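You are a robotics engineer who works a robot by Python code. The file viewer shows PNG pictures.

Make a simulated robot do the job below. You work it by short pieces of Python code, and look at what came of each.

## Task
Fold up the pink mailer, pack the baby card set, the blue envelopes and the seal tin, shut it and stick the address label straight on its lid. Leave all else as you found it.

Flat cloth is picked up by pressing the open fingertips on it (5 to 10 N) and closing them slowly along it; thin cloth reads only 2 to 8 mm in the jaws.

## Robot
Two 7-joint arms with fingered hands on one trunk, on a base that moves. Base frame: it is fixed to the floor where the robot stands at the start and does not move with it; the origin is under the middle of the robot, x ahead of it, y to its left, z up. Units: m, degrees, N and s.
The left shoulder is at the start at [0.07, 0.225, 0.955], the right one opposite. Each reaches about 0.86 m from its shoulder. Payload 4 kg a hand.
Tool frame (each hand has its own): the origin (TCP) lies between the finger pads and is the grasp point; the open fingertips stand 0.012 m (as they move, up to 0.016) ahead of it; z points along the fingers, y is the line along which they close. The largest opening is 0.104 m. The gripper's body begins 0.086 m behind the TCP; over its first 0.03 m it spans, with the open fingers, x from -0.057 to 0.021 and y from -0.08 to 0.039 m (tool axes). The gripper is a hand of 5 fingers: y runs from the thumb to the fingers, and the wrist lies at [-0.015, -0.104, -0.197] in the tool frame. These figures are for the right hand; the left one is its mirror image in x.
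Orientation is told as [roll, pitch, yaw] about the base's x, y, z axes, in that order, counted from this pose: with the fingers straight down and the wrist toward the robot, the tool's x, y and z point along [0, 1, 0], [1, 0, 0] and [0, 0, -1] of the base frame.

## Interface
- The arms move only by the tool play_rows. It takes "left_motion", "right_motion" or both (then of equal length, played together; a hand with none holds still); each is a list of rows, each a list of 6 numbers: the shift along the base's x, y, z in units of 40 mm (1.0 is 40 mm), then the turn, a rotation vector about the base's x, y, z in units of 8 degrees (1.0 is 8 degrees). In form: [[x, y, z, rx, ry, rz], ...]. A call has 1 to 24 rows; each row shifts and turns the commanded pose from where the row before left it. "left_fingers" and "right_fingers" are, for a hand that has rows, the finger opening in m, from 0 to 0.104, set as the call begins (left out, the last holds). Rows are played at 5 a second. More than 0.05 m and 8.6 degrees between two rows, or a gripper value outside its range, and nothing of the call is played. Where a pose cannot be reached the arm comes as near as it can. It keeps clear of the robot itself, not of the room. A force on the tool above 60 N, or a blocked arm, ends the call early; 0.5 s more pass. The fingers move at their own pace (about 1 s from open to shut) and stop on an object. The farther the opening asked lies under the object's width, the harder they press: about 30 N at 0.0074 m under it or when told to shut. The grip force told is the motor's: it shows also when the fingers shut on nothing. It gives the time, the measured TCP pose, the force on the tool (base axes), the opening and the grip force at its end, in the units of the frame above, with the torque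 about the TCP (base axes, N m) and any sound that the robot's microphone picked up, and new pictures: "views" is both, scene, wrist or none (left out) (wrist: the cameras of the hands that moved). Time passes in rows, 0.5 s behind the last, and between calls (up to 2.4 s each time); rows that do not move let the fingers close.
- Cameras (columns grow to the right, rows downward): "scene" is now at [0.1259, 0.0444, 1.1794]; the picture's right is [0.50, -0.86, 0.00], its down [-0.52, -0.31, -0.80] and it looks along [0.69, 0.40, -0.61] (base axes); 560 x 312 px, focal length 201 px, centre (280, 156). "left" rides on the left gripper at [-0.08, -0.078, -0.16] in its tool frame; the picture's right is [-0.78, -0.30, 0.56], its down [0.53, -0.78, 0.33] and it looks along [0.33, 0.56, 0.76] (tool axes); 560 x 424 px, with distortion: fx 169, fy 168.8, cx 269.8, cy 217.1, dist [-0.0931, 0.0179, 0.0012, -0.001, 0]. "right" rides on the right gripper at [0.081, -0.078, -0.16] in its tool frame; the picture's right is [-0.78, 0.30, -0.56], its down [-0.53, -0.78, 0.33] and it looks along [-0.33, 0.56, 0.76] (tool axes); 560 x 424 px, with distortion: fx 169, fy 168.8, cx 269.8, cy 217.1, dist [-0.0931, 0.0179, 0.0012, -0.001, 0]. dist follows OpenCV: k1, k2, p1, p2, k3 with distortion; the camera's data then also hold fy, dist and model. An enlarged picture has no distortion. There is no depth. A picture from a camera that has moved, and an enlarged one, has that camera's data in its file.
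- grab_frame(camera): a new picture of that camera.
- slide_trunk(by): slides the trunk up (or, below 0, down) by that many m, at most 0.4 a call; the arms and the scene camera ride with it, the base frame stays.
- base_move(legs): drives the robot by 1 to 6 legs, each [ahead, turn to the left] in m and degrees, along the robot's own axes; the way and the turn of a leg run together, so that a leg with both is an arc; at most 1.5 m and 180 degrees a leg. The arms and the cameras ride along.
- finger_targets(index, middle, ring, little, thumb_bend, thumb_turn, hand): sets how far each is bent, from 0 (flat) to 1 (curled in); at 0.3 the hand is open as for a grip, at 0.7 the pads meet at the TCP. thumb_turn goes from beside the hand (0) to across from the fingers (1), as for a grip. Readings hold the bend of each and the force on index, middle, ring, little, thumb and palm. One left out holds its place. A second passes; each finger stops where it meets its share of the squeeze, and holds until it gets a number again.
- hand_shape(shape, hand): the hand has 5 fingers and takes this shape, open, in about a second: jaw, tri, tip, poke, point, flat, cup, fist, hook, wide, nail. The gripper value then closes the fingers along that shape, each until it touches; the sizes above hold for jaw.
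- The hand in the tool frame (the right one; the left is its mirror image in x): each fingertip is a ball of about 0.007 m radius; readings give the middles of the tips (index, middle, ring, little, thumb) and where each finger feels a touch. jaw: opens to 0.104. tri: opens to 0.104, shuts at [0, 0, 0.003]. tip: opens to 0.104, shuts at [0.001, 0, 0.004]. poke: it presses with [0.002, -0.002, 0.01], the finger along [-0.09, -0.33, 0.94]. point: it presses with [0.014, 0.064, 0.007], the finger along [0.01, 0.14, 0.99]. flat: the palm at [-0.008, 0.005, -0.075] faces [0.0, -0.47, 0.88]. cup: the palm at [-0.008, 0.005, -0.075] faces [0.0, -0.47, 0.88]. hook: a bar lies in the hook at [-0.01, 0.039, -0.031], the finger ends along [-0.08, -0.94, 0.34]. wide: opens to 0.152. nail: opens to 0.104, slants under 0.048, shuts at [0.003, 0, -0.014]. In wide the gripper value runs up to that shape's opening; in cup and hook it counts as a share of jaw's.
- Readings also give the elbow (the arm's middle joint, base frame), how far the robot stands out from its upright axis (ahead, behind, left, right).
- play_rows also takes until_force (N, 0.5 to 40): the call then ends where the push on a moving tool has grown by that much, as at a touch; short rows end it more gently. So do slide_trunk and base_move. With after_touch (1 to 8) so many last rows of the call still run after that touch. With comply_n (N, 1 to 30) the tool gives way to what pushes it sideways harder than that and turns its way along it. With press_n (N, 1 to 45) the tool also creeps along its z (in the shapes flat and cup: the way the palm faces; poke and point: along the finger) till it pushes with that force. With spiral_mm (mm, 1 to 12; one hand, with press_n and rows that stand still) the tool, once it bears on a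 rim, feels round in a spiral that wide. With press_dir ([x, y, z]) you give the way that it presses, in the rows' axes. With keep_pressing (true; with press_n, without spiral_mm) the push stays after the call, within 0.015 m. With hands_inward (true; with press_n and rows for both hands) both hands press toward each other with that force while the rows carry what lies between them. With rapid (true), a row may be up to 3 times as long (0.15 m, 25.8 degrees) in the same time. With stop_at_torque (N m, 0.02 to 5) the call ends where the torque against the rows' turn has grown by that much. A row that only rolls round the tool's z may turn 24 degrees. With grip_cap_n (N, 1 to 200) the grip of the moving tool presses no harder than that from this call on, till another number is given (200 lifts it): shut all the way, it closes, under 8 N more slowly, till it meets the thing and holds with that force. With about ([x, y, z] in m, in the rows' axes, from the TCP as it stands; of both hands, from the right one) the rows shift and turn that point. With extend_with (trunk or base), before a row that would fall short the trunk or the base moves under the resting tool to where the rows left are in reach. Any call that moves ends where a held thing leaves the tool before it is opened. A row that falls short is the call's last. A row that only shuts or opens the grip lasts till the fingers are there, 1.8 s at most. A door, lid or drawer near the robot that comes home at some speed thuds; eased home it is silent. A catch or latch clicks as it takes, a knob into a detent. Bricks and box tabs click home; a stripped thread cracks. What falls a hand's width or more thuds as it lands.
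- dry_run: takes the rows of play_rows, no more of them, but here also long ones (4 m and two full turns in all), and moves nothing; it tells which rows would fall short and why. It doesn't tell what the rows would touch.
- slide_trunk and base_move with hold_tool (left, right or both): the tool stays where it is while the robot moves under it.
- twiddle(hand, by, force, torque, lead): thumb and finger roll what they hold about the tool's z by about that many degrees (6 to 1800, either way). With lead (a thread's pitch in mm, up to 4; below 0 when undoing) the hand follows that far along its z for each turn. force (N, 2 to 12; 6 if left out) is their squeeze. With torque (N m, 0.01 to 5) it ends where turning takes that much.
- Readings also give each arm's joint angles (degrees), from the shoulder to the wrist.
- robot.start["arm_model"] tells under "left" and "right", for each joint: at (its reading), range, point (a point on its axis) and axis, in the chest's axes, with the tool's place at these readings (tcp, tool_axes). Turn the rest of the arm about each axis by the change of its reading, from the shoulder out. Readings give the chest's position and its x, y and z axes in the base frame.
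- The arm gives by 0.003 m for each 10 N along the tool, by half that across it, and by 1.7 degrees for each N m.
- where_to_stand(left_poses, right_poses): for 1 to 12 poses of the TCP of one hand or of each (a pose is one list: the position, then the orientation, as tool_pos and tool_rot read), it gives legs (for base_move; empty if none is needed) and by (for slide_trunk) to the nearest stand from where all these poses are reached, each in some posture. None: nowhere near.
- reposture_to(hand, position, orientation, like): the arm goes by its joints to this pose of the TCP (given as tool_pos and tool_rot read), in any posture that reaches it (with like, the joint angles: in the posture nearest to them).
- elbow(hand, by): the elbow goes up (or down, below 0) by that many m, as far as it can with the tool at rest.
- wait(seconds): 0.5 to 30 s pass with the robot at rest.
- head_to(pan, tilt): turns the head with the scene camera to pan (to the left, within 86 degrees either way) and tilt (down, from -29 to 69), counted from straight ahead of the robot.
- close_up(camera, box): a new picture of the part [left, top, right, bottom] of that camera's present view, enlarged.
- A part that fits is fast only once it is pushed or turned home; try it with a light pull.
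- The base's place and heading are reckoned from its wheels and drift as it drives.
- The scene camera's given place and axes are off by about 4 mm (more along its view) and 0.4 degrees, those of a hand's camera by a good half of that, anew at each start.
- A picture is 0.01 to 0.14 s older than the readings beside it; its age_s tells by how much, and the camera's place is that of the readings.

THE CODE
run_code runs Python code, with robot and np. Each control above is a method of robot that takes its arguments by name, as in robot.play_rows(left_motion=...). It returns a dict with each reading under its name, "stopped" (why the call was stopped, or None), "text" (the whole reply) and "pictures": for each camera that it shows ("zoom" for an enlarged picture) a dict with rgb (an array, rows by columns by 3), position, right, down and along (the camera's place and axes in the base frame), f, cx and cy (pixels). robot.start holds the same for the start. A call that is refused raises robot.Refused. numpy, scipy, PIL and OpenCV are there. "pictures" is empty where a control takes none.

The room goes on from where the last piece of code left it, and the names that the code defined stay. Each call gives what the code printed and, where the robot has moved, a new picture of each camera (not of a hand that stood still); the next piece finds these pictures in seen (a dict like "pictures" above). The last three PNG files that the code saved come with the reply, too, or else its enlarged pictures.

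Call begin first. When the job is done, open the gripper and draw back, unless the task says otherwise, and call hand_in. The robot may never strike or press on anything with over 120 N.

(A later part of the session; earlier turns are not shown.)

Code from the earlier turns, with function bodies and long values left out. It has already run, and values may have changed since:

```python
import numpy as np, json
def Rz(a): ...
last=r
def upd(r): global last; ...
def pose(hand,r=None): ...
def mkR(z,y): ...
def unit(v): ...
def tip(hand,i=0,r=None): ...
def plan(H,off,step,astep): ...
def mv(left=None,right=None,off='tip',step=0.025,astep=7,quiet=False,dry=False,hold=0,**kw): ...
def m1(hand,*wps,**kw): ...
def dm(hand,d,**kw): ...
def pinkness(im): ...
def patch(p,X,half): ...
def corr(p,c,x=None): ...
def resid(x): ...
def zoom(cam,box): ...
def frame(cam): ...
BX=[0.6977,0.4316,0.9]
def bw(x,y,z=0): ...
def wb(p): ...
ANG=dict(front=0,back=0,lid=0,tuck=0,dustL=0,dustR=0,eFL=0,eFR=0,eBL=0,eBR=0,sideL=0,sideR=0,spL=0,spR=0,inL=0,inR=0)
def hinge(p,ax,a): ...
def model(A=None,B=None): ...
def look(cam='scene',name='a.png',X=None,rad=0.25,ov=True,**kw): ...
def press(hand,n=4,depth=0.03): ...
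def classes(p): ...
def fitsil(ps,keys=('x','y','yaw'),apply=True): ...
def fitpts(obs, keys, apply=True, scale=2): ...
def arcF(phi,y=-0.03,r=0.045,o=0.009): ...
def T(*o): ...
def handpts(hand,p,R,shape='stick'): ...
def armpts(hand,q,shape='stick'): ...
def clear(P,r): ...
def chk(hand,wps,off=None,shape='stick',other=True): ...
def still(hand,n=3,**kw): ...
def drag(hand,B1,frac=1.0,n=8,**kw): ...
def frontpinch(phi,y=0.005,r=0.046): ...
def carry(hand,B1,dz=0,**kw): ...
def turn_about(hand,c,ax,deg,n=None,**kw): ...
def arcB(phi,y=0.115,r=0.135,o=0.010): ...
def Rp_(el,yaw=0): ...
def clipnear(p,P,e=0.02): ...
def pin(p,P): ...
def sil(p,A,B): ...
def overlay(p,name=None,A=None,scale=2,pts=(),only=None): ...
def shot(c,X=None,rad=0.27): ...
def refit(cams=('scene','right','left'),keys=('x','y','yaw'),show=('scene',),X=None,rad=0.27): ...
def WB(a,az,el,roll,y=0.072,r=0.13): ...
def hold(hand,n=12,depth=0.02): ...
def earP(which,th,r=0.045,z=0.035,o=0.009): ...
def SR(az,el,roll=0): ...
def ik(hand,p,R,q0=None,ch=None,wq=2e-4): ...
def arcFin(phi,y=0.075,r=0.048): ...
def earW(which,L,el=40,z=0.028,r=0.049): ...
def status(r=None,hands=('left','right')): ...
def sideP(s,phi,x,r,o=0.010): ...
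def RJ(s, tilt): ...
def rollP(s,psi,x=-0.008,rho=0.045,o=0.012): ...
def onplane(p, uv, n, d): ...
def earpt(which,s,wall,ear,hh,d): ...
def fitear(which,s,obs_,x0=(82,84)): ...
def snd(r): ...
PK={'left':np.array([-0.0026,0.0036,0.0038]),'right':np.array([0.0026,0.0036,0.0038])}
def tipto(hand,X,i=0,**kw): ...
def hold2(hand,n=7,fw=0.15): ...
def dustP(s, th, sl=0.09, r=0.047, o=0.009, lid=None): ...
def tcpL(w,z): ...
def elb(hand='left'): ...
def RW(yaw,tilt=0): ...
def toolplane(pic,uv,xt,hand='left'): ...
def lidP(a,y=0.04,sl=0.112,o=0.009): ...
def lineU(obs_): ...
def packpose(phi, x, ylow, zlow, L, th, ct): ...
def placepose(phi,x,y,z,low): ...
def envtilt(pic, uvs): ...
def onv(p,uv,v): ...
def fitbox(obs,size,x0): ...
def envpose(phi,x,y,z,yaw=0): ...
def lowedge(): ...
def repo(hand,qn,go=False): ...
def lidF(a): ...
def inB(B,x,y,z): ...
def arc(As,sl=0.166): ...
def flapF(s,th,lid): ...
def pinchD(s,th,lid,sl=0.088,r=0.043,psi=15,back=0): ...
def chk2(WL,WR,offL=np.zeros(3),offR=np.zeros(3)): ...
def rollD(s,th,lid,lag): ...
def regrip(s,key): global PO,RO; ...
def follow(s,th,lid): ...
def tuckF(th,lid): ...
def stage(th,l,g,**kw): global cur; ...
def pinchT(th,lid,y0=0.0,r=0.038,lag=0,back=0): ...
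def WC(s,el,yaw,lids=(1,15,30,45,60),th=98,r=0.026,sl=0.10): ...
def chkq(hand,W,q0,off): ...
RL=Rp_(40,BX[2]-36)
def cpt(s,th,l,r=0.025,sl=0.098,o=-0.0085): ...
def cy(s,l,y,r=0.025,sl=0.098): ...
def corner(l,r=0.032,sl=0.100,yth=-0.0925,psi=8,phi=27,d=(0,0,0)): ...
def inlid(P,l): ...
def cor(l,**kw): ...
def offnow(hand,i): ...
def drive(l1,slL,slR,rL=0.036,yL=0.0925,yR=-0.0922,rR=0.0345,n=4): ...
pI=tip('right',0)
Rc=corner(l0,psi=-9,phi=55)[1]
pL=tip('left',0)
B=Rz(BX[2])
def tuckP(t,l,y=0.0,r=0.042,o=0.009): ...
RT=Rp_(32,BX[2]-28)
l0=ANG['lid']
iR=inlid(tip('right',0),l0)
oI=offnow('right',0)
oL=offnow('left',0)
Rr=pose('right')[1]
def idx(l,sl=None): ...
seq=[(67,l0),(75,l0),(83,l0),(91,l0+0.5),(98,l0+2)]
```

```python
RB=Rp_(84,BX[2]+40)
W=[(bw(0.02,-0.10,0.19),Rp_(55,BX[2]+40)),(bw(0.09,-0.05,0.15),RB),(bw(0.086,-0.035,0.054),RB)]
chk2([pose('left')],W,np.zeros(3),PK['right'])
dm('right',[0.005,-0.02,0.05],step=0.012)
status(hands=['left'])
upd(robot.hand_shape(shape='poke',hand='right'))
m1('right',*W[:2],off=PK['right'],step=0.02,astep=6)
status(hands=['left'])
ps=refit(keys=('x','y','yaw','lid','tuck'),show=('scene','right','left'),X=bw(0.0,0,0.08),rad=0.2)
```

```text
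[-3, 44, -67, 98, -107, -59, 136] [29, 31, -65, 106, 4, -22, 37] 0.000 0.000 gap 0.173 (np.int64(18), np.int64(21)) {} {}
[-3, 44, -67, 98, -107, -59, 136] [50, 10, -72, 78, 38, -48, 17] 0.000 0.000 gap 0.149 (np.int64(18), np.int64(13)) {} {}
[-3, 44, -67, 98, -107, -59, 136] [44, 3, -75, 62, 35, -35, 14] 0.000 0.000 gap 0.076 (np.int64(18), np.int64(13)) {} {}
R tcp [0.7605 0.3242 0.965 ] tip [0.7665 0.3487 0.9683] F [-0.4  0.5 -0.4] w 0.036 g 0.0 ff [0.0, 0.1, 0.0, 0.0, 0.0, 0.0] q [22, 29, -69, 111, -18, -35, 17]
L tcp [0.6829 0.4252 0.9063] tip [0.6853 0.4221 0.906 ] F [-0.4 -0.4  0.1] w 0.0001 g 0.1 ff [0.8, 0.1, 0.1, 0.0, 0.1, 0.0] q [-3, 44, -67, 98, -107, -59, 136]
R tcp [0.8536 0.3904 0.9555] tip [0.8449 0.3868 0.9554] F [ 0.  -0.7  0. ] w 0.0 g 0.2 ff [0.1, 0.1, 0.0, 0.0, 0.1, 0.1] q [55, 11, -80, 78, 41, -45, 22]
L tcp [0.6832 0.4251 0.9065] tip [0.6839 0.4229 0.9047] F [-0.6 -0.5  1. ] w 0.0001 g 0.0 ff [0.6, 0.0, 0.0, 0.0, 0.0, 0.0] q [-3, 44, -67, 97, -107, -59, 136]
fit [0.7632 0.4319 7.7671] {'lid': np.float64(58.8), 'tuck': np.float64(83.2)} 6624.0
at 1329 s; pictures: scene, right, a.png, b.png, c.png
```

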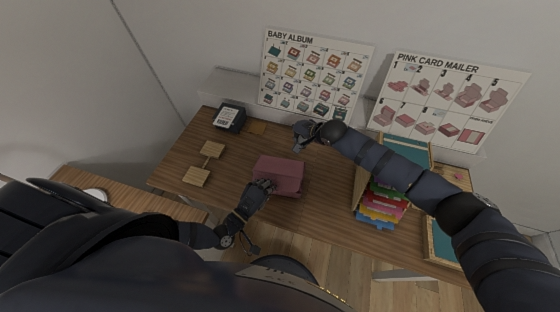

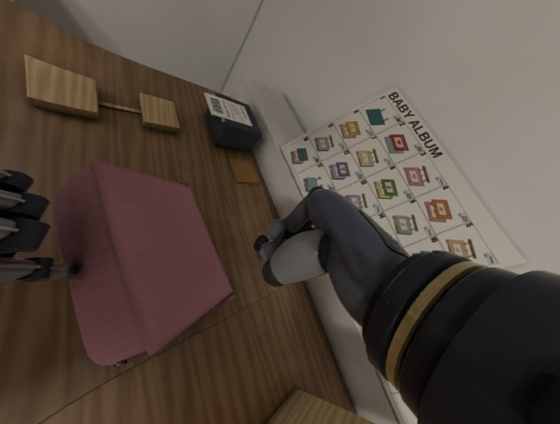

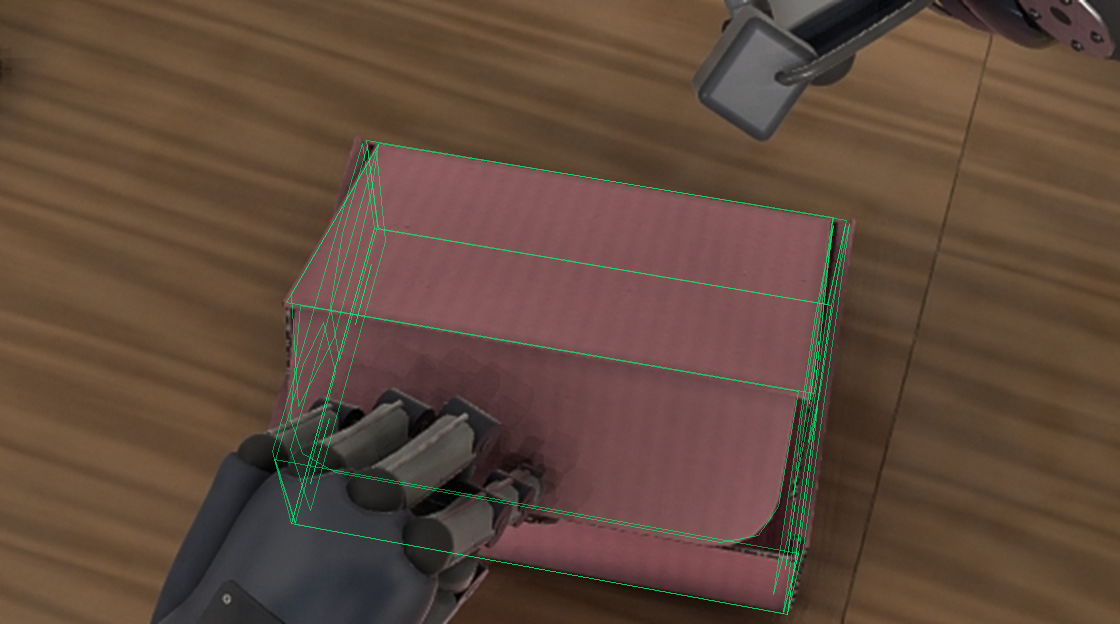

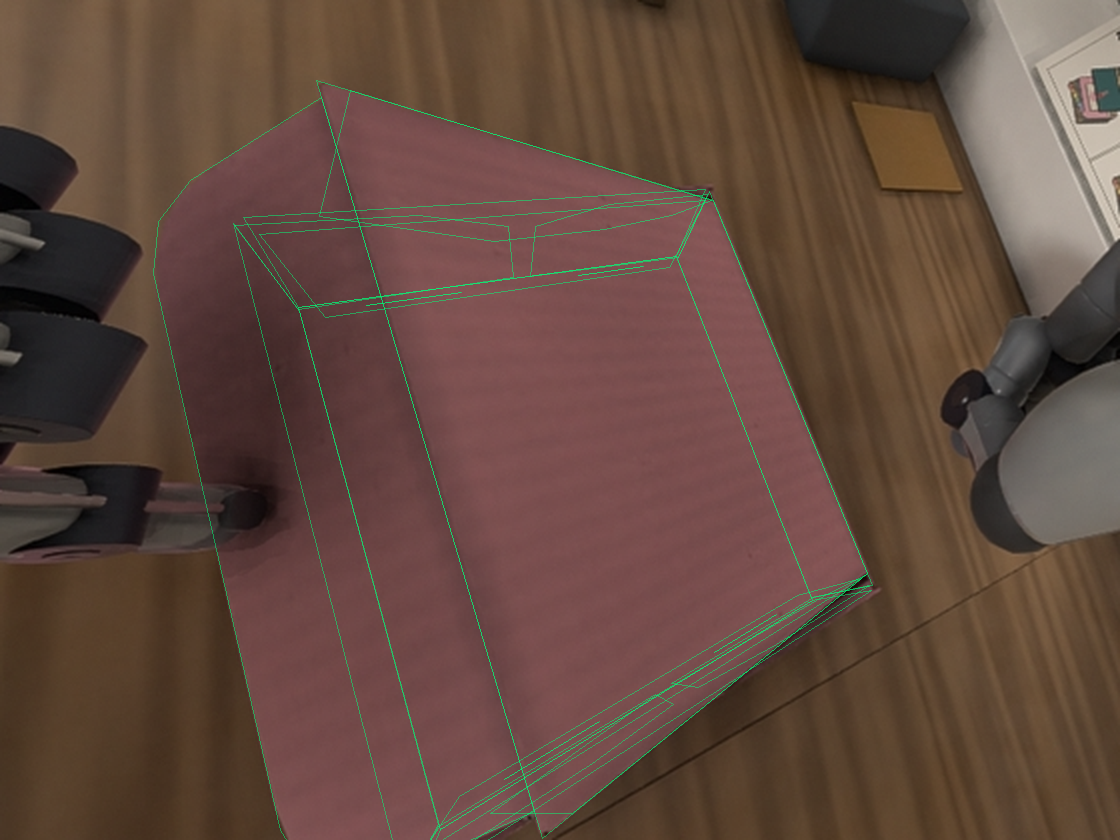

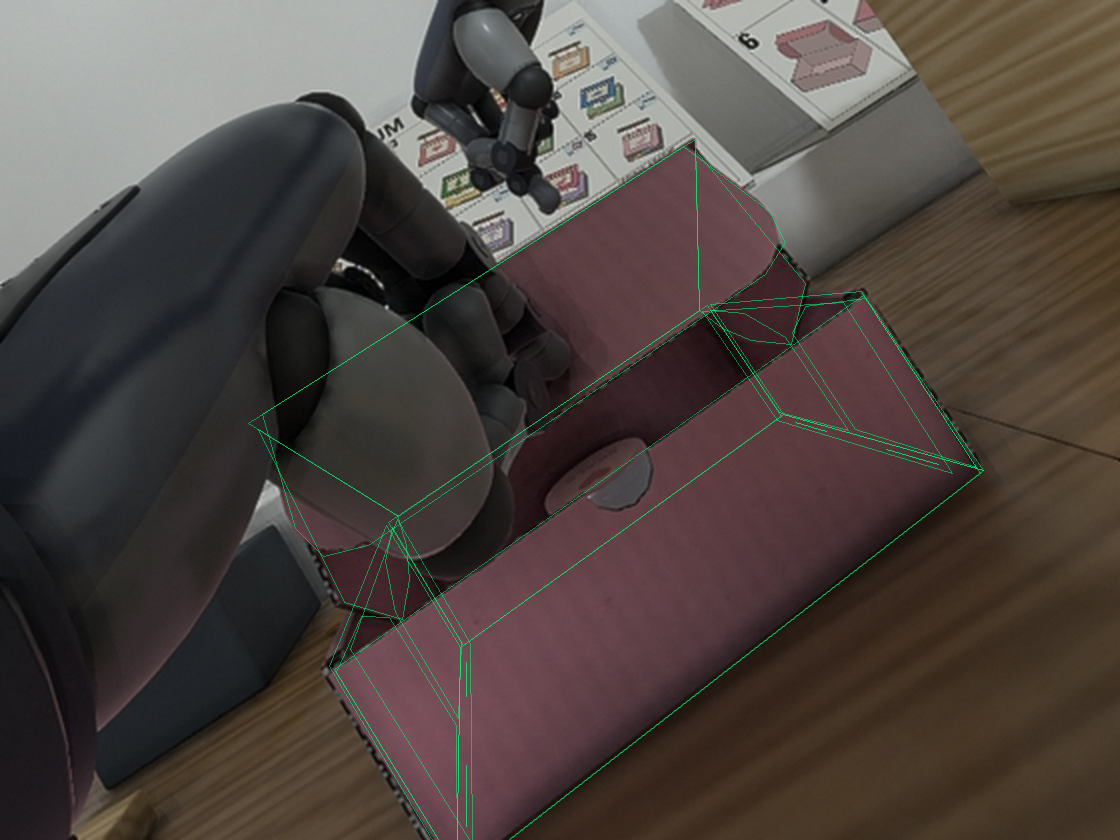

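```python
chk2([pose('left')],[(bw(0.088,-0.03,0.10),RB),(bw(0.088,-0.03,0.052),RB)],np.zeros(3),PK['right'])
m1('right',(bw(0.090,-0.03,0.10),RB),off=PK['right'],step=0.015)
m1('right',(bw(0.090,-0.03,0.053),RB),off=PK['right'],step=0.01,until_force=2)
m1('right',(bw(0.0785,-0.03,0.053),RB),off=PK['right'],step=0.003)
print(elb('right'))
ps=refit(keys=('x','y','yaw','lid','tuck'),show=('scene','right','left'),X=bw(0.0,0,0.08),rad=0.2)
print(wb(tip('right')),wb(tip('left')))
```

```text
[-3, 44, -67, 98, -107, -59, 136] [51, 6, -81, 68, 37, -39, 22] 0.000 0.000 gap 0.104 (np.int64(18), np.int64(13)) {} {}
[-3, 44, -67, 98, -107, -59, 136] [48, 2, -83, 59, 38, -31, 19] 0.000 0.000 gap 0.076 (np.int64(18), np.int64(13)) {} {}
R tcp [0.8582 0.4096 0.9042] tip [0.8495 0.4061 0.9041] F [ 0.4  0.3 -0.7] w 0.0 g 0.0 ff [0.0, 0.0, 0.0, 0.0, 0.0, 0.0] q [52, 6, -82, 67, 39, -38, 22]
R tcp [0.8562 0.408  0.8594] tip [0.8475 0.4045 0.8593] F [-0.1 -0.7 -0.1] w 0.0 g 0.0 ff [0.0, 0.1, 0.0, 0.1, 0.1, 0.0] q [49, 3, -83, 59, 39, -31, 18]
R tcp [0.8431 0.4095 0.8564] tip [0.8352 0.4064 0.8551] F [2.2 0.  0.6] w 0.0 g 0.1 ff [1.5, 0.0, 0.2, 0.0, 0.1, 0.0] q [47, 4, -82, 62, 35, -33, 21]
[0.609 0.06  1.14 ]
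fit [0.7588 0.4334 7.3323] {'lid': np.float64(57.2), 'tuck': np.float64(90.2)} 5939.0
[ 0.0723 -0.0366  0.0536] [-0.0748 -0.0032  0.1018]
at 1334 s; pictures: scene, right, a.png, b.png, c.png
```

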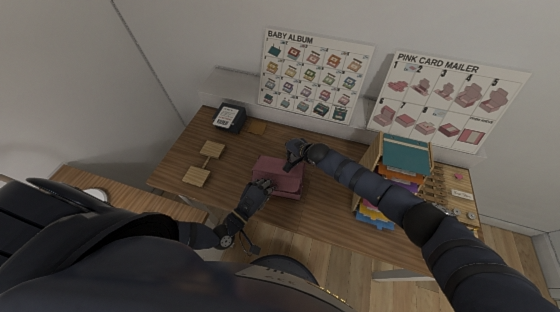

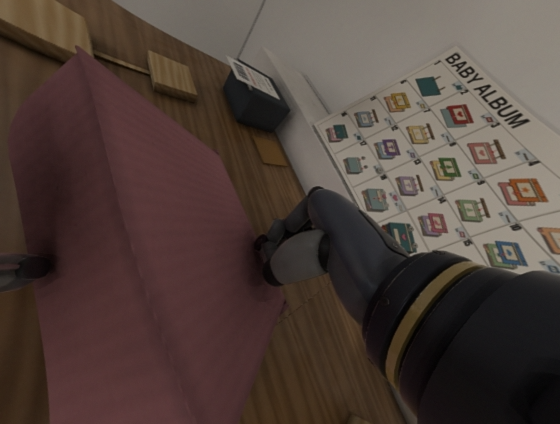

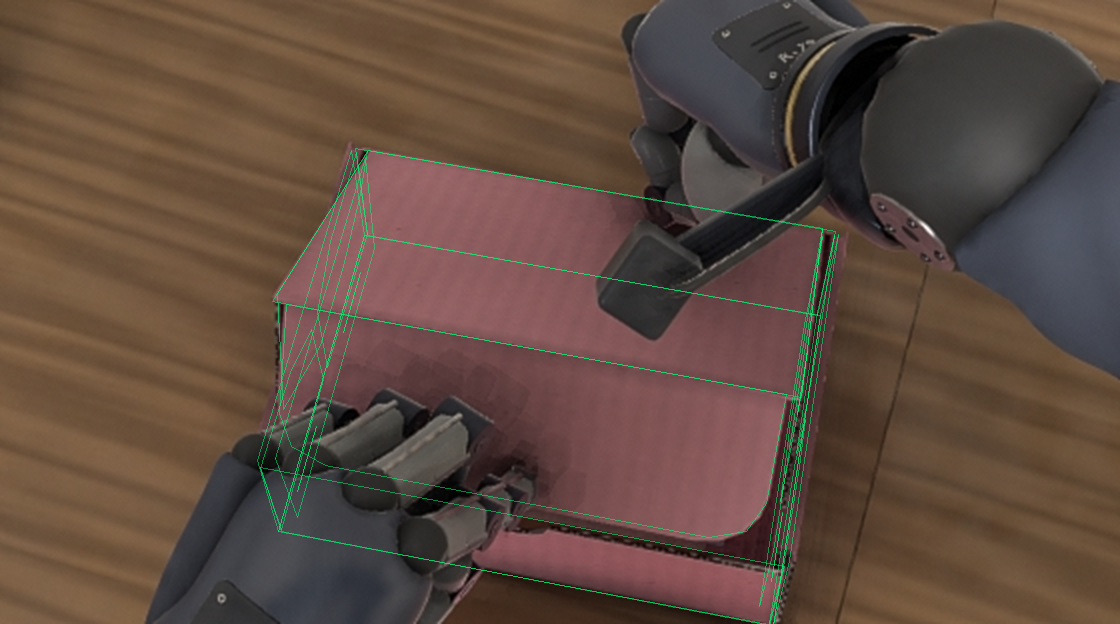

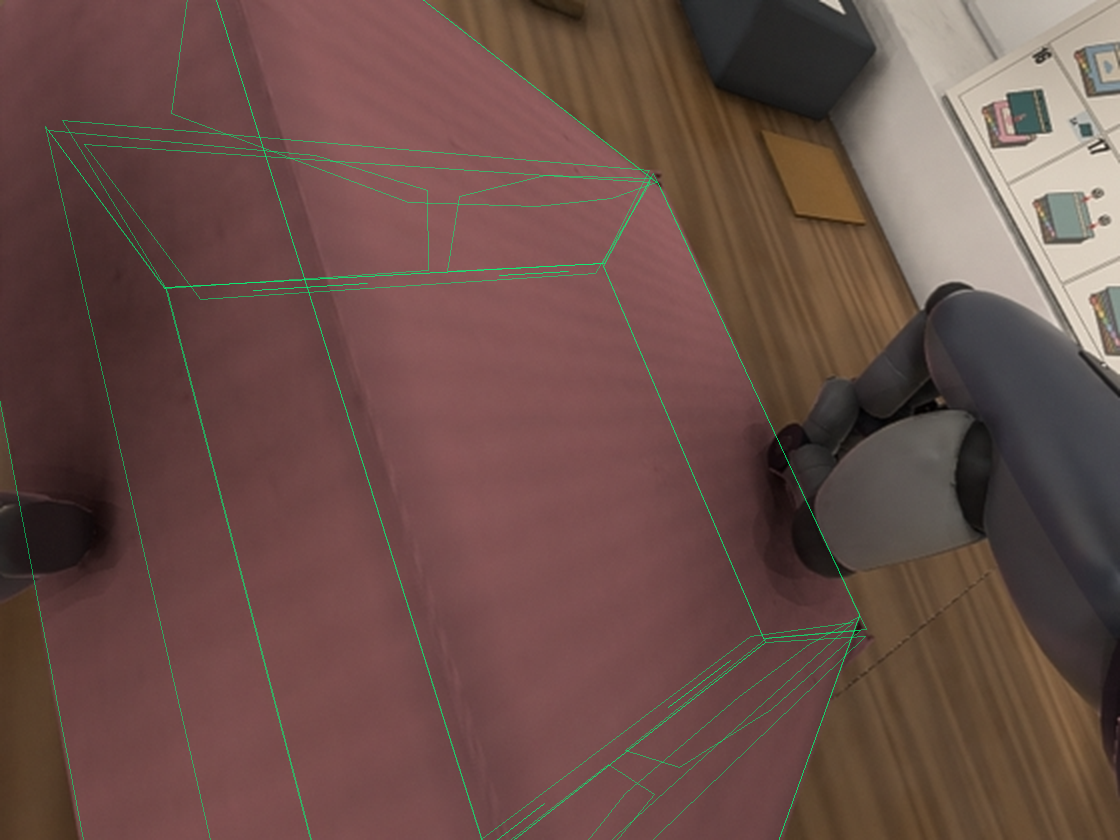

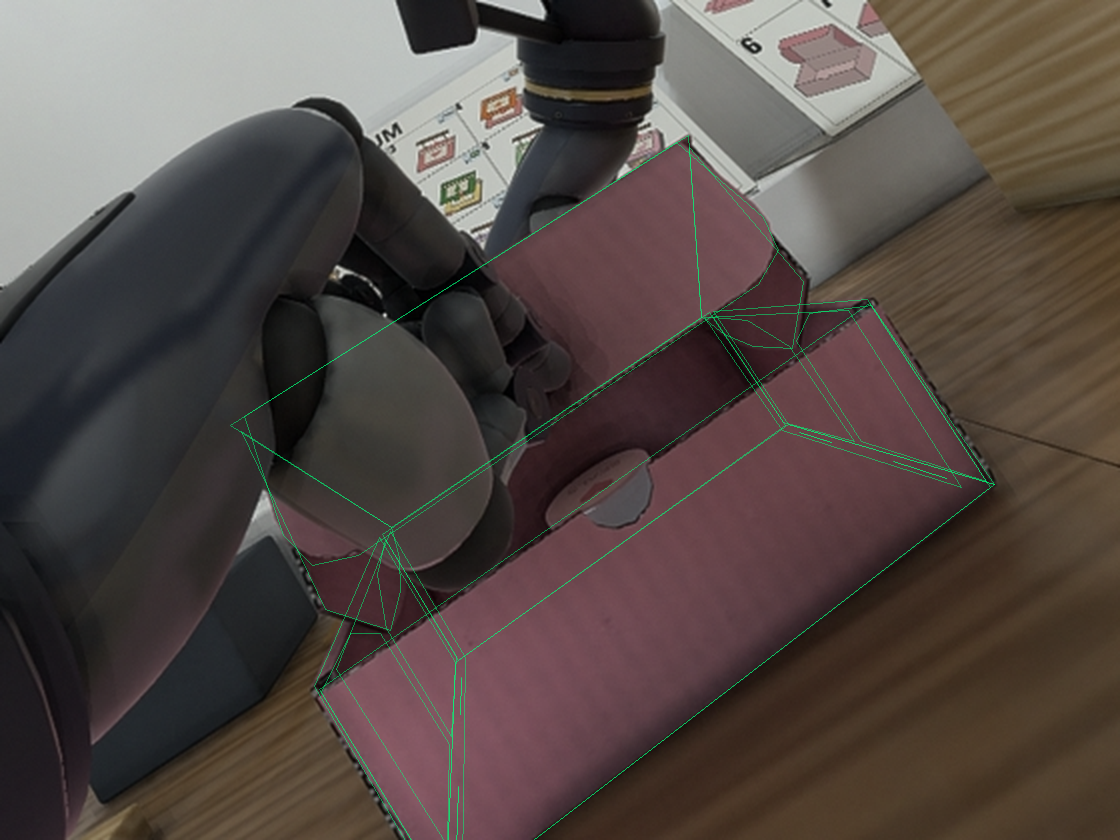

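```python
oL=offnow('left',0)
seq=[(93,57.5),(98,58),(104,58.5)]
r=m1('left',*[(tuckP(t,l,-0.005,r=0.044,o=0.0085),RT) for t,l in seq],off=oL,step=0.003,astep=4);status(hands=['right'])
ANG.update(tuck=102,lid=58)
ps=refit(keys=('x','y','yaw','lid','tuck'),show=('scene','left'),X=bw(-0.03,0,0.08),rad=0.17)
print(wb(tip('right')),wb(tip('left')), wb(tuckP(ANG['tuck'],ANG['lid'],r=0.059,o=0)))
```

```text
L tcp [0.6947 0.4237 0.8984] tip [0.6984 0.4206 0.8979] F [-1.9 -0.   0.1] w 0.0001 g 0.1 ff [1.5, 0.0, 0.1, 0.0, 0.0, 0.1] q [-2, 43, -67, 95, -107, -58, 136]
R tcp [0.8431 0.4099 0.8561] tip [0.834  0.4063 0.8547] F [ 0.8 -0.1  0.9] w 0.0 g 0.0 ff [0.4, 0.2, 0.1, 0.1, 0.0, 0.1] q [47, 4, -82, 62, 35, -33, 21]
fit [0.7594 0.4318 6.0057] {'lid': np.float64(56.3), 'tuck': np.float64(110.5)} 9918.0
[ 0.0715 -0.0332  0.0532] [-0.0618 -0.0048  0.0964] [-0.0534  0.      0.0812]
at 1336 s; pictures: scene, left, a.png, b.png
```

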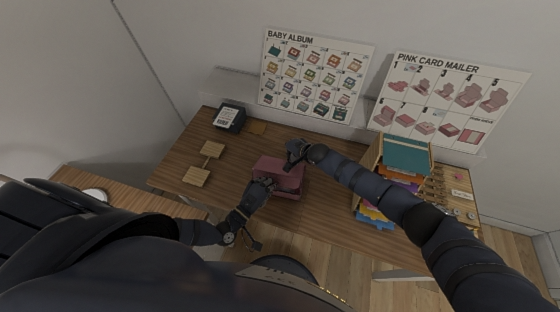

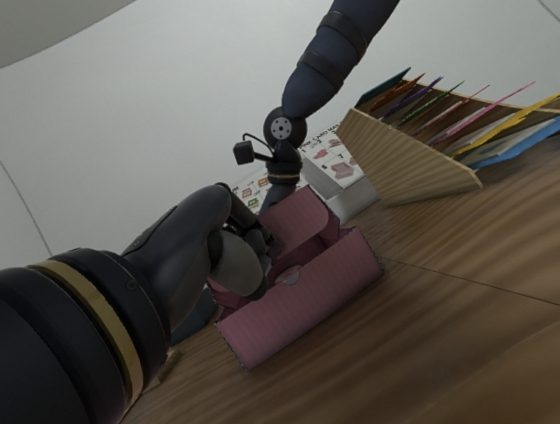

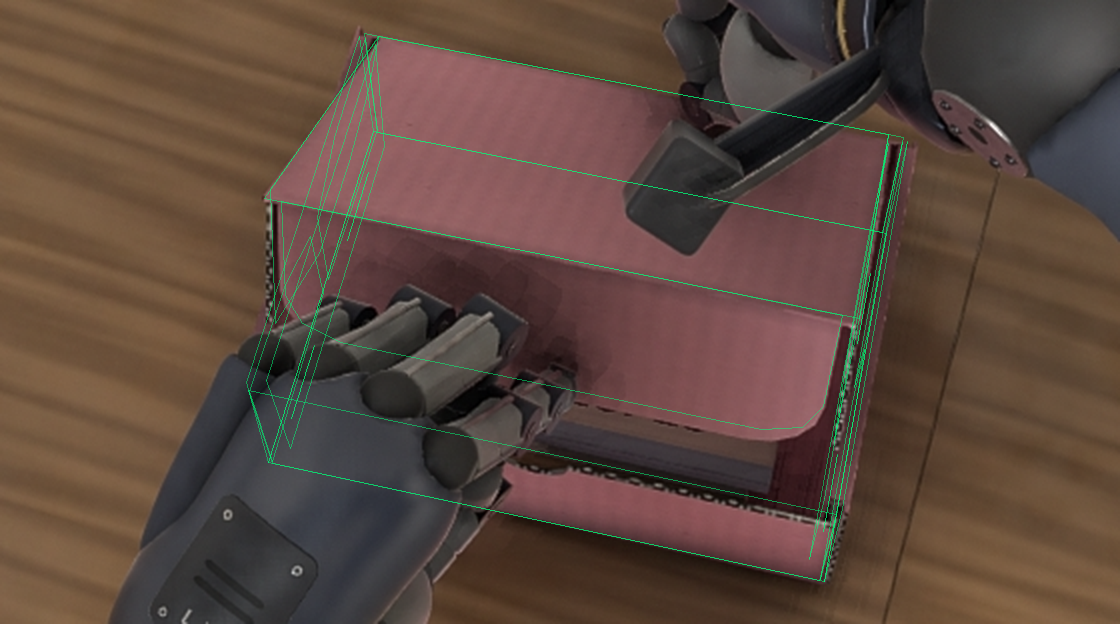

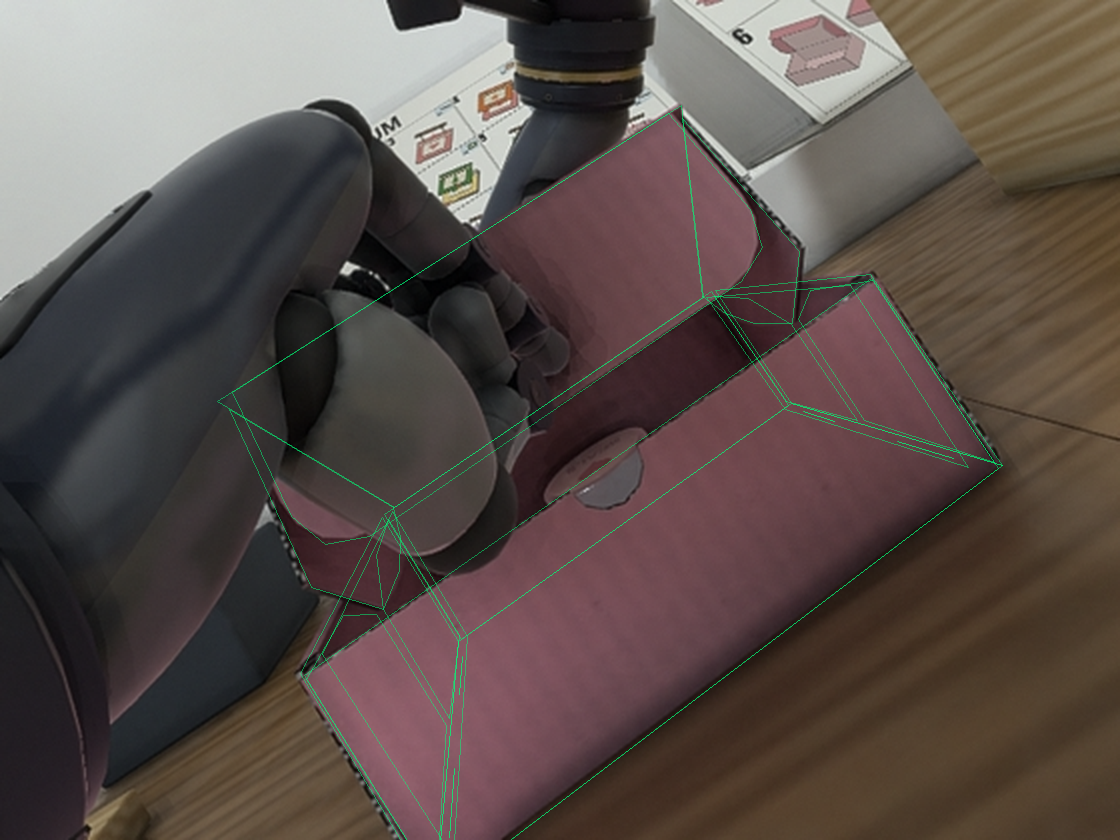

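```python
oL=offnow('left',0)
seq=[(106,58),(105,60.5),(104,63)]
r=m1('left',*[(tuckP(t,l,-0.005,r=0.045,o=0.0085),RT) for t,l in seq],off=oL,step=0.005,astep=4);status(hands=['right'])
ANG.update(tuck=104,lid=61)
ps=refit(keys=('x','y','yaw','lid','tuck'),show=('scene','left'),X=bw(-0.03,0,0.08),rad=0.17)
print(wb(tip('right')),wb(tip('left')), wb(tuckP(ANG['tuck'],ANG['lid'],r=0.059,o=0)))
```

```text
L tcp [0.6917 0.4242 0.8864] tip [0.693  0.4216 0.8844] F [-0.7 -1.  -0.5] w 0.0001 g 0.1 ff [1.2, 0.0, 0.0, 0.1, 0.0, 0.1] q [-2, 42, -68, 92, -108, -60, 138]
R tcp [0.8428 0.4099 0.8563] tip [0.8341 0.4069 0.8558] F [1.1 0.1 0.7] w 0.0 g 0.1 ff [0.0, 0.0, 0.0, 0.0, 1.2, 0.0] q [47, 4, -82, 62, 35, -33, 21]
fit [0.7567 0.4303 3.726 ] {'lid': np.float64(50.8), 'tuck': np.float64(97.5)} 8107.0
[ 0.0757 -0.0283  0.0543] [-0.0641 -0.0045  0.0829] [-0.0633 -0.      0.0985]
at 1337 s; pictures: scene, left, a.png, b.png
```

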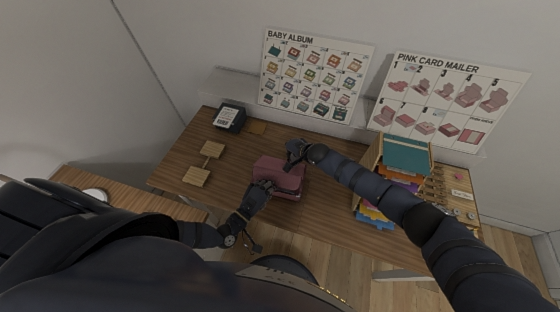

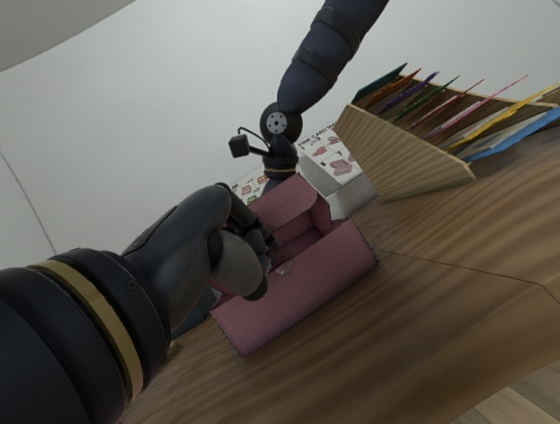

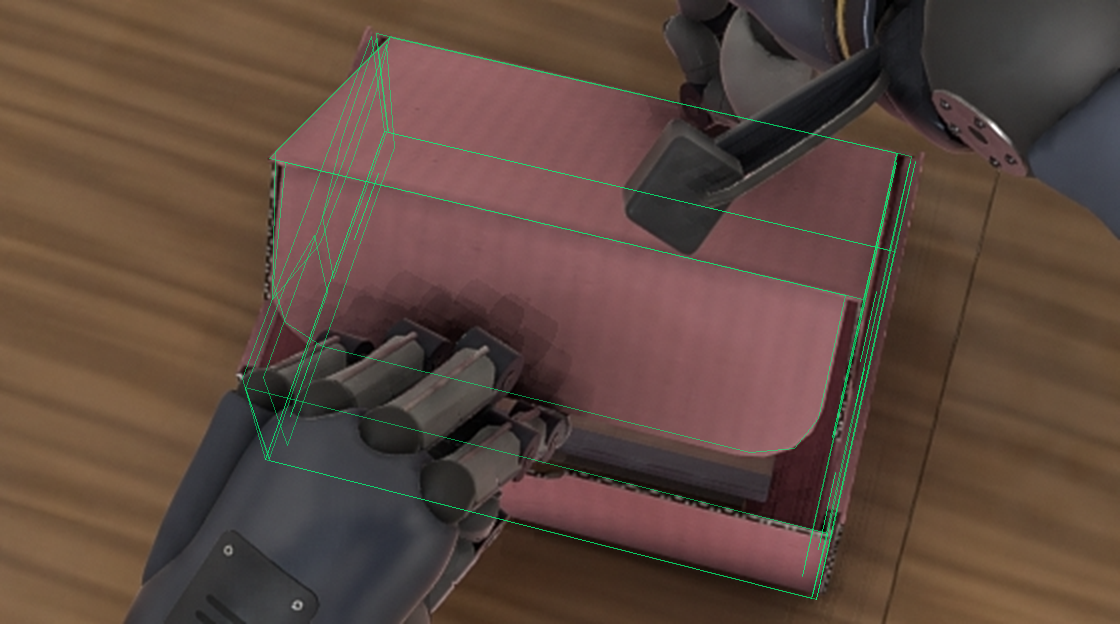

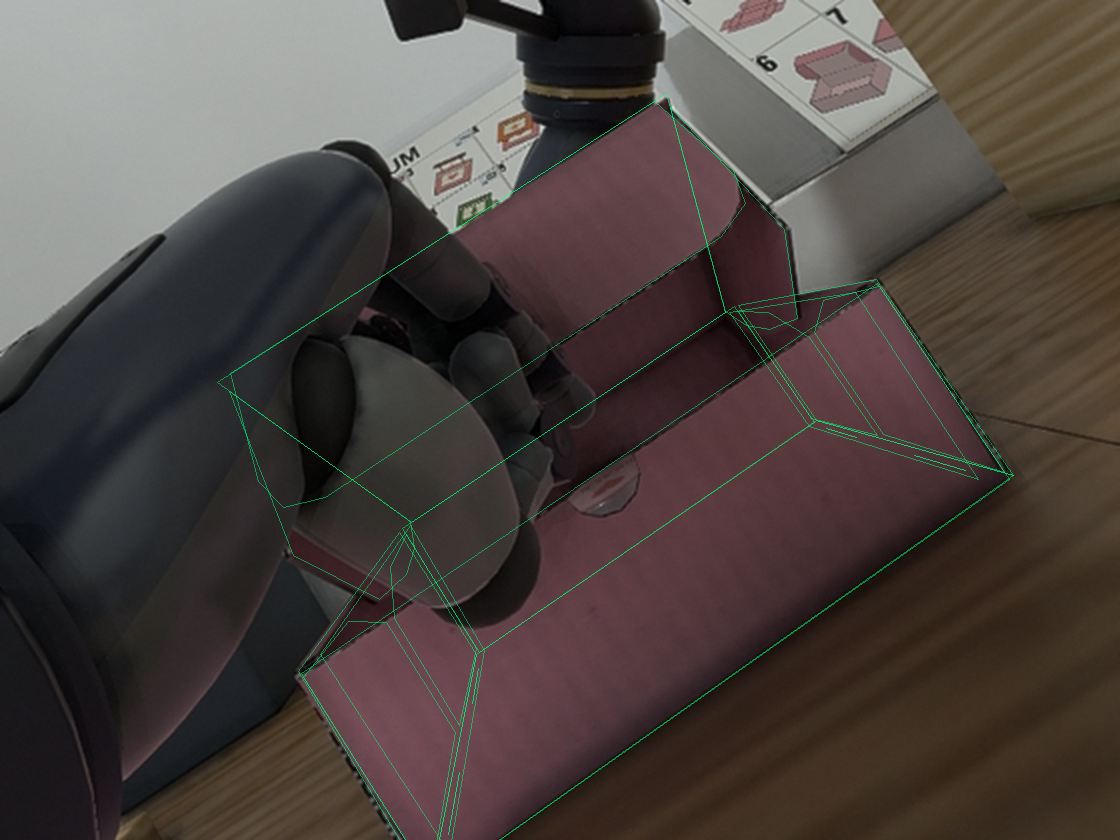

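```python
m1('left',(bw(-0.085,-0.005,0.088),RT),(bw(-0.108,-0.012,0.098),RT),(bw(-0.112,-0.022,0.125),RT),off=PK['left'],step=0.008)
status(hands=['right'])
ANG.update(tuck=75)
ps=refit(keys=('x','y','yaw','lid','tuck'),show=(),X=bw(-0.03,0,0.08),rad=0.17)
dm('right',[0,0,-0.004],step=0.002)
ANG['lid']+=6
ps=refit(keys=('x','y','yaw','lid','tuck'),show=('scene','left','right'),X=bw(-0.01,0,0.08),rad=0.17)
print(wb(tip('right')),wb(tip('left')), wb(tuckP(ANG['tuck'],ANG['lid'],r=0.059,o=0)))
print([ (k,v) for k,v in last.items() if 'touch' in k or 'feel' in k])
```

```text
L tcp [0.6415 0.4049 0.9256] tip [0.6434 0.4018 0.9233] F [-0.2 -0.4 -0.4] w 0.0001 g 0.0 ff [0.0, 0.1, 0.0, 0.0, 0.0, 0.0] q [-8, 44, -68, 104, -107, -61, 128]
R tcp [0.8429 0.4098 0.8562] tip [0.8342 0.4067 0.8557] F [ 0.6 -0.   0.6] w 0.0 g 0.1 ff [0.0, 0.1, 0.1, 0.1, 0.0, 0.1] q [47, 4, -82, 62, 35, -33, 21]
fit [0.7544 0.4295 3.0981] {'lid': np.float64(49.9), 'tuck': np.float64(82.6)} 5995.0
R tcp [0.8448 0.4089 0.8548] tip [0.835  0.4036 0.8546] F [2.9 0.5 3.9] w 0.0 g 0.0 ff [0.1, 0.1, 0.0, 0.0, 4.9, 0.0] q [47, 4, -82, 61, 35, -32, 21]
fit [0.7504 0.4294 1.4354] {'lid': np.float64(49.9), 'tuck': np.float64(87.5)} 6110.0
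[ 0.0839 -0.0279  0.0531] [-0.1078 -0.0248  0.1215] [-0.0709 -0.      0.107 ]
[('right_touch', [None, None, None, None, [0.0201, -0.0213, -0.021]])]
at 1341 s; pictures: scene, right, left, a.png, b.png, c.png
```

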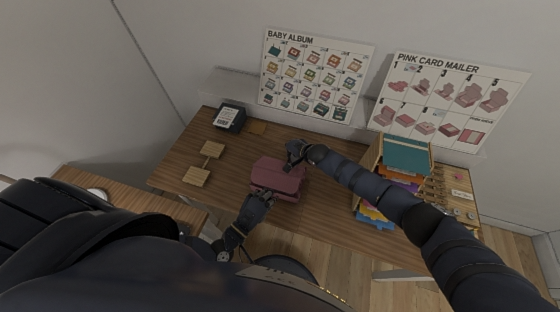

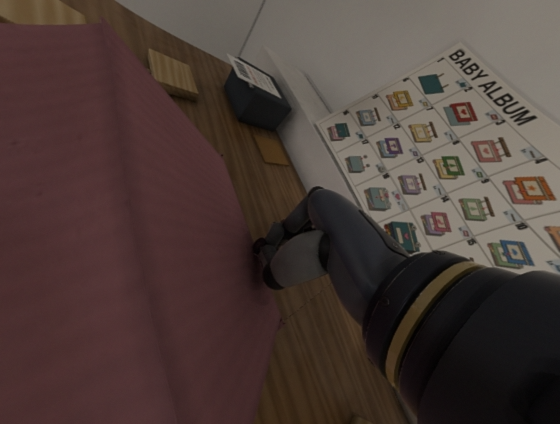

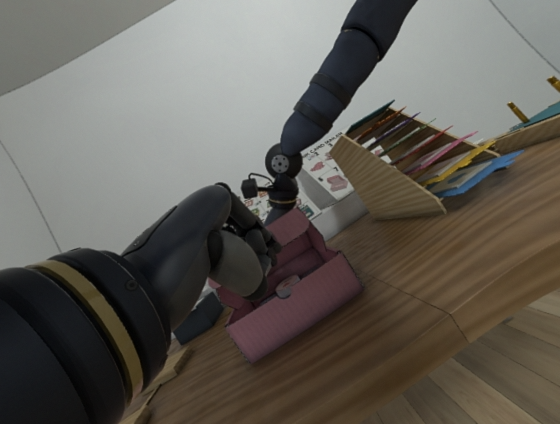

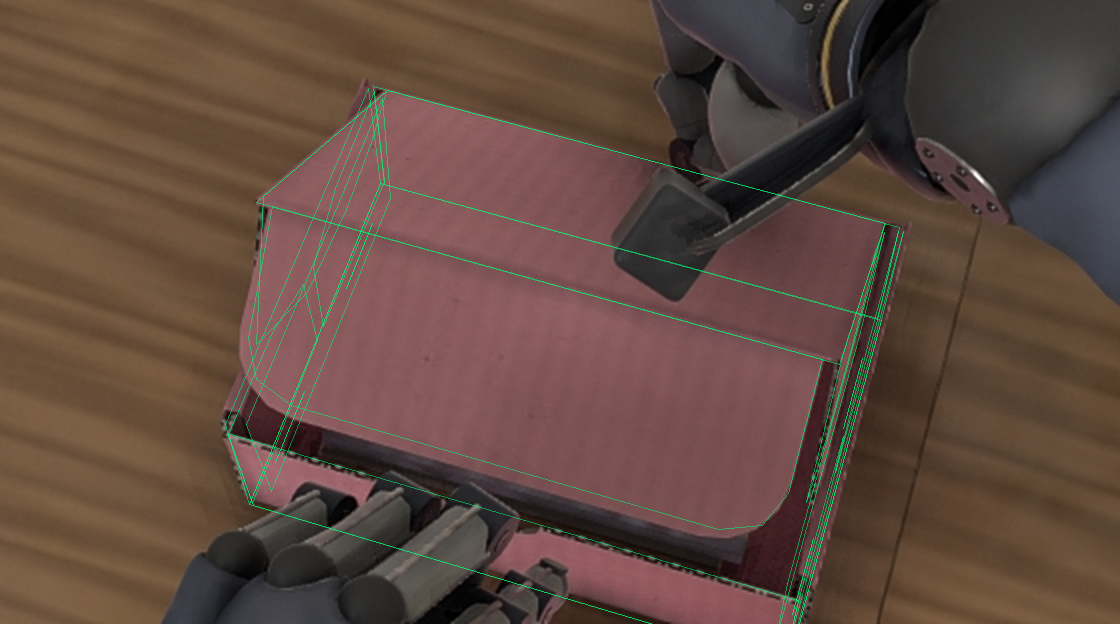

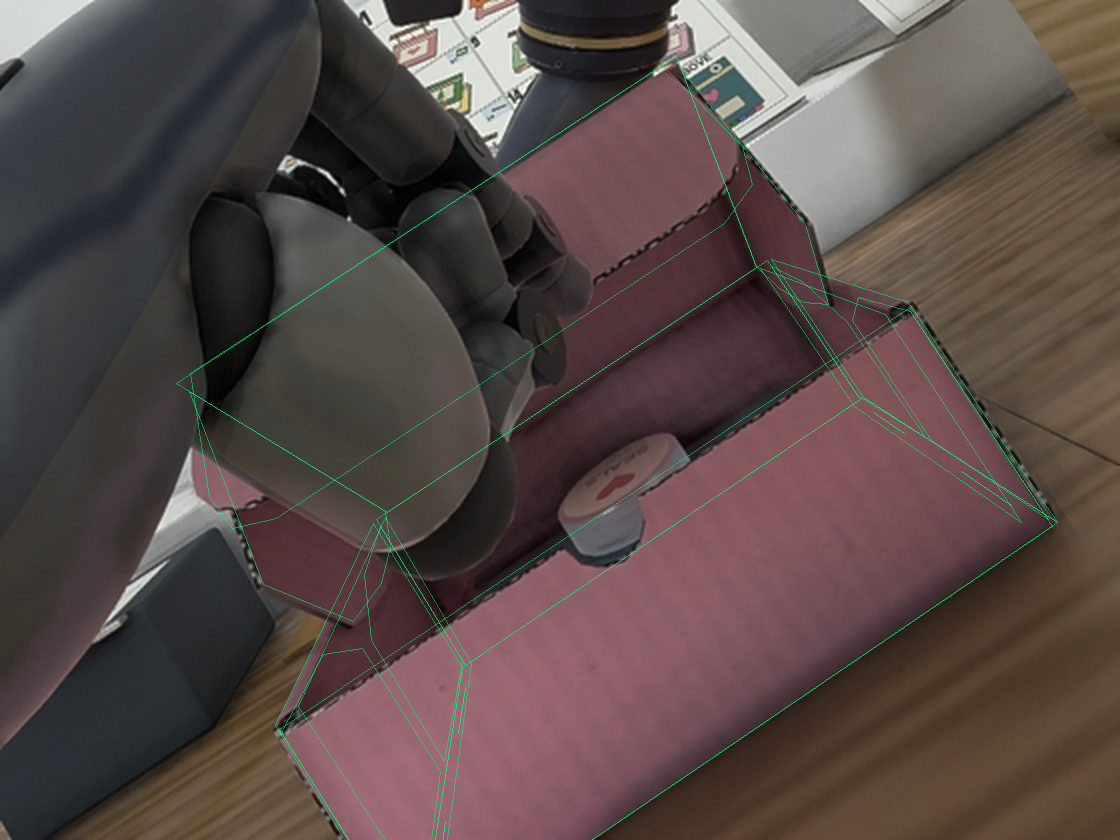

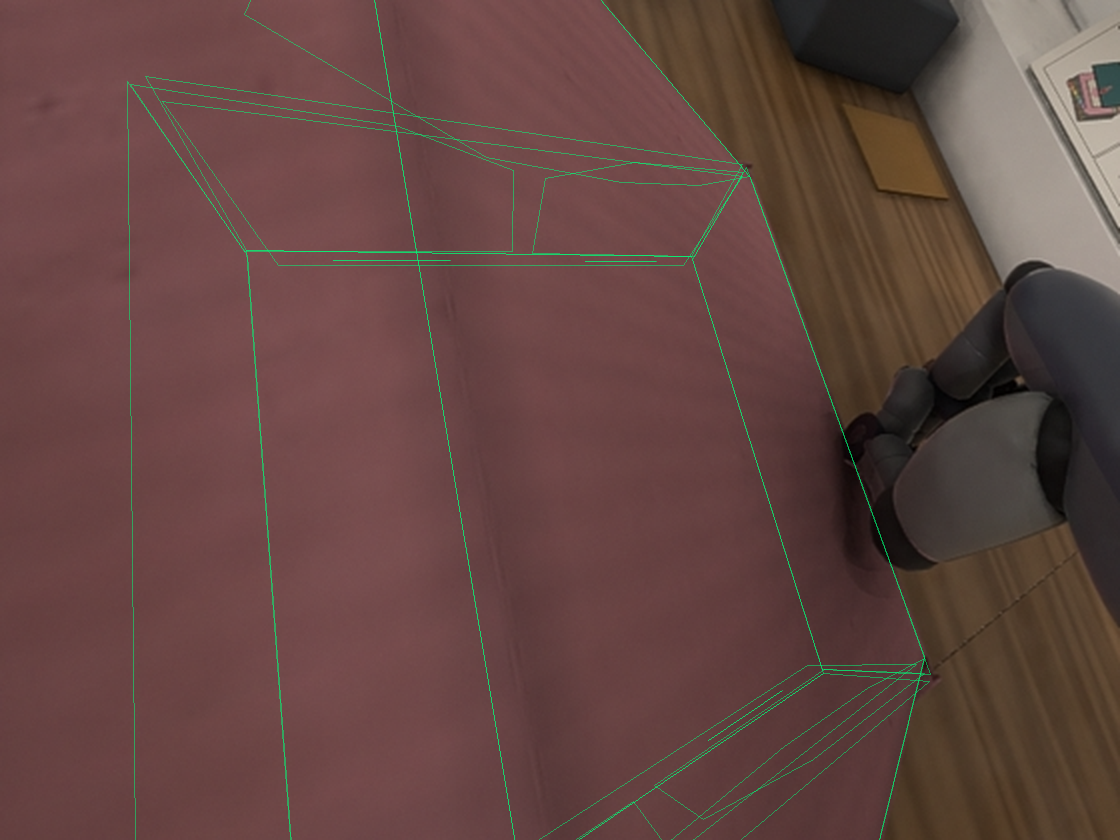

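```python
dm('right',[0.012,0,0.02],step=0.006)
dm('left',[-0.02,0.02,0.03],step=0.012)
upd(robot.hand_shape(shape='jaw',hand='left'))
still('left',5,left_fingers=0.035,grip_cap_n=30)
FL=np.array(last['left_fingertips']);print(FL)
ANG.update(tuck=78)
ps=refit(keys=('x','y','yaw','lid','tuck'),show=('scene',),X=bw(-0.01,0,0.08),rad=0.17)
def tk(l,es=0.129,nl=0.037,y=0.0,ang=27.5,yaw=0):
    o,Rl=lidF(l);e,yy,n=Rl.T;yt=-n*np.cos(np.radians(ang))-e*np.sin(np.radians(ang));z=-e*np.cos(np.radians(ang))+n*np.sin(np.radians(ang))
    return o+e*es+n*nl+yy*y,Rz(yaw)@mkR(z,yt)
p,R=tk(50)
for i in range(5): print(i,inlid(p+R@(FL[i]-FL[4]),50).round(4))
oI=offnow('right',0);print(oI)
for yw,el in ((65,84),(75,84),(70,75)):
    print(yw,el);chk2([tk(50,es=0.165,nl=0.025),tk(50),tk(60),tk(68)],[(bw(0.077,0.0,0.05),Rp_(el,BX[2]+yw))],FL[4],oI)
```

```text
R tcp [0.8537 0.4105 0.8718] tip [0.8439 0.4052 0.8716] F [ 0.1 -0.7  0.6] w 0.0 g 0.1 ff [0.0, 0.1, 0.0, 0.0, 0.0, 0.0] q [49, 4, -82, 62, 37, -34, 20]
L tcp [0.6219 0.4254 0.9552] tip [0.6238 0.4222 0.953 ] F [-0.4 -0.2  0.1] w 0.0001 g 0.1 ff [0.1, 0.1, 0.0, 0.1, 0.0, 0.0] q [-12, 51, -68, 112, -107, -63, 127]
L tcp [0.6218 0.4249 0.9542] tip [0.6361 0.4136 0.973 ] F [-0.   0.  -0.2] w 0.0355 g 0.0 ff [0.1, 0.1, 0.0, 0.0, 0.0, 0.1] q [-12, 51, -68, 112, -107, -63, 127]
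[[-0.0059  0.0251  0.0047]
 [ 0.0113  0.0252  0.0039]
 [ 0.0273  0.0251  0.0006]
 [ 0.0421  0.0267 -0.0121]
 [-0.0003 -0.0243  0.003 ]]
fit [0.7512 0.4295 1.2173] {'lid': np.float64(49.5), 'tuck': np.float64(72.3)} 4686.0
0 [ 0.1047 -0.0056 -0.006 ]
1 [ 0.1053  0.0116 -0.0065]
2 [ 0.1083  0.0276 -0.0079]
3 [ 0.1188  0.0424 -0.0152]
4 [ 0.129 -0.     0.037]
[ 0.0047 -0.0095 -0.0014]
65 84
[1, 41, -56, 131, -33, -74, 73] [47, -2, -78, 50, 67, -31, -26] 0.000 0.000 gap 0.024 (np.int64(18), np.int64(13)) {} {}
[2, 39, -56, 123, -33, -69, 76] [47, -2, -78, 50, 67, -31, -26] 0.000 0.000 gap 0.010 (np.int64(18), np.int64(13)) {} {}
[-3, 39, -59, 117, -54, -65, 89] [47, -2, -78, 50, 67, -31, -26] 0.000 0.000 gap 0.021 (np.int64(18), np.int64(13)) {} {}
[-4, 37, -63, 110, -69, -65, 101] [47, -2, -78, 50, 67, -31, -26] 0.000 0.000 gap 0.038 (np.int64(18), np.int64(13)) {} {}
75 84
[1, 41, -56, 131, -33, -74, 73] [48, -5, -74, 42, 80, -37, -50] 0.000 0.000 gap 0.044 (np.int64(18), np.int64(13)) {} {}
[2, 39, -56, 123, -33, -69, 76] [48, -5, -74, 42, 80, -37, -50] 0.000 0.000 gap 0.030 (np.int64(18), np.int64(13)) {} {}
[-3, 39, -59, 117, -54, -65, 89] [48, -5, -74, 42, 80, -37, -50] 0.000 0.000 gap 0.042 (np.int64(18), np.int64(13)) {} {}
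[-4, 37, -63, 110, -69, -65, 101] [48, -5, -74, 42, 80, -37, -50] 0.000 0.000 gap 0.057 (np.int64(18), np.int64(13)) {} {}
70 75
[1, 41, -56, 131, -33, -74, 73] [44, 0, -74, 49, 86, -27, -52] 0.000 0.000 gap 0.059 (np.int64(18), np.int64(13)) {} {}
[2, 39, -56, 123, -33, -69, 76] [44, 0, -74, 49, 86, -27, -52] 0.000 0.000 gap 0.044 (np.int64(18), np.int64(13)) {} {}
[-3, 39, -59, 117, -54, -65, 89] [44, 0, -74, 49, 86, -27, -52] 0.000 0.000 gap 0.047 (np.int64(18), np.int64(13)) {} {}
[-4, 37, -63, 110, -69, -65, 101] [44, 0, -74, 49, 86, -27, -52] 0.000 0.000 gap 0.055 (np.int64(18), np.int64(13)) {} {}
at 1347 s; pictures: scene, right, left, a.png
```

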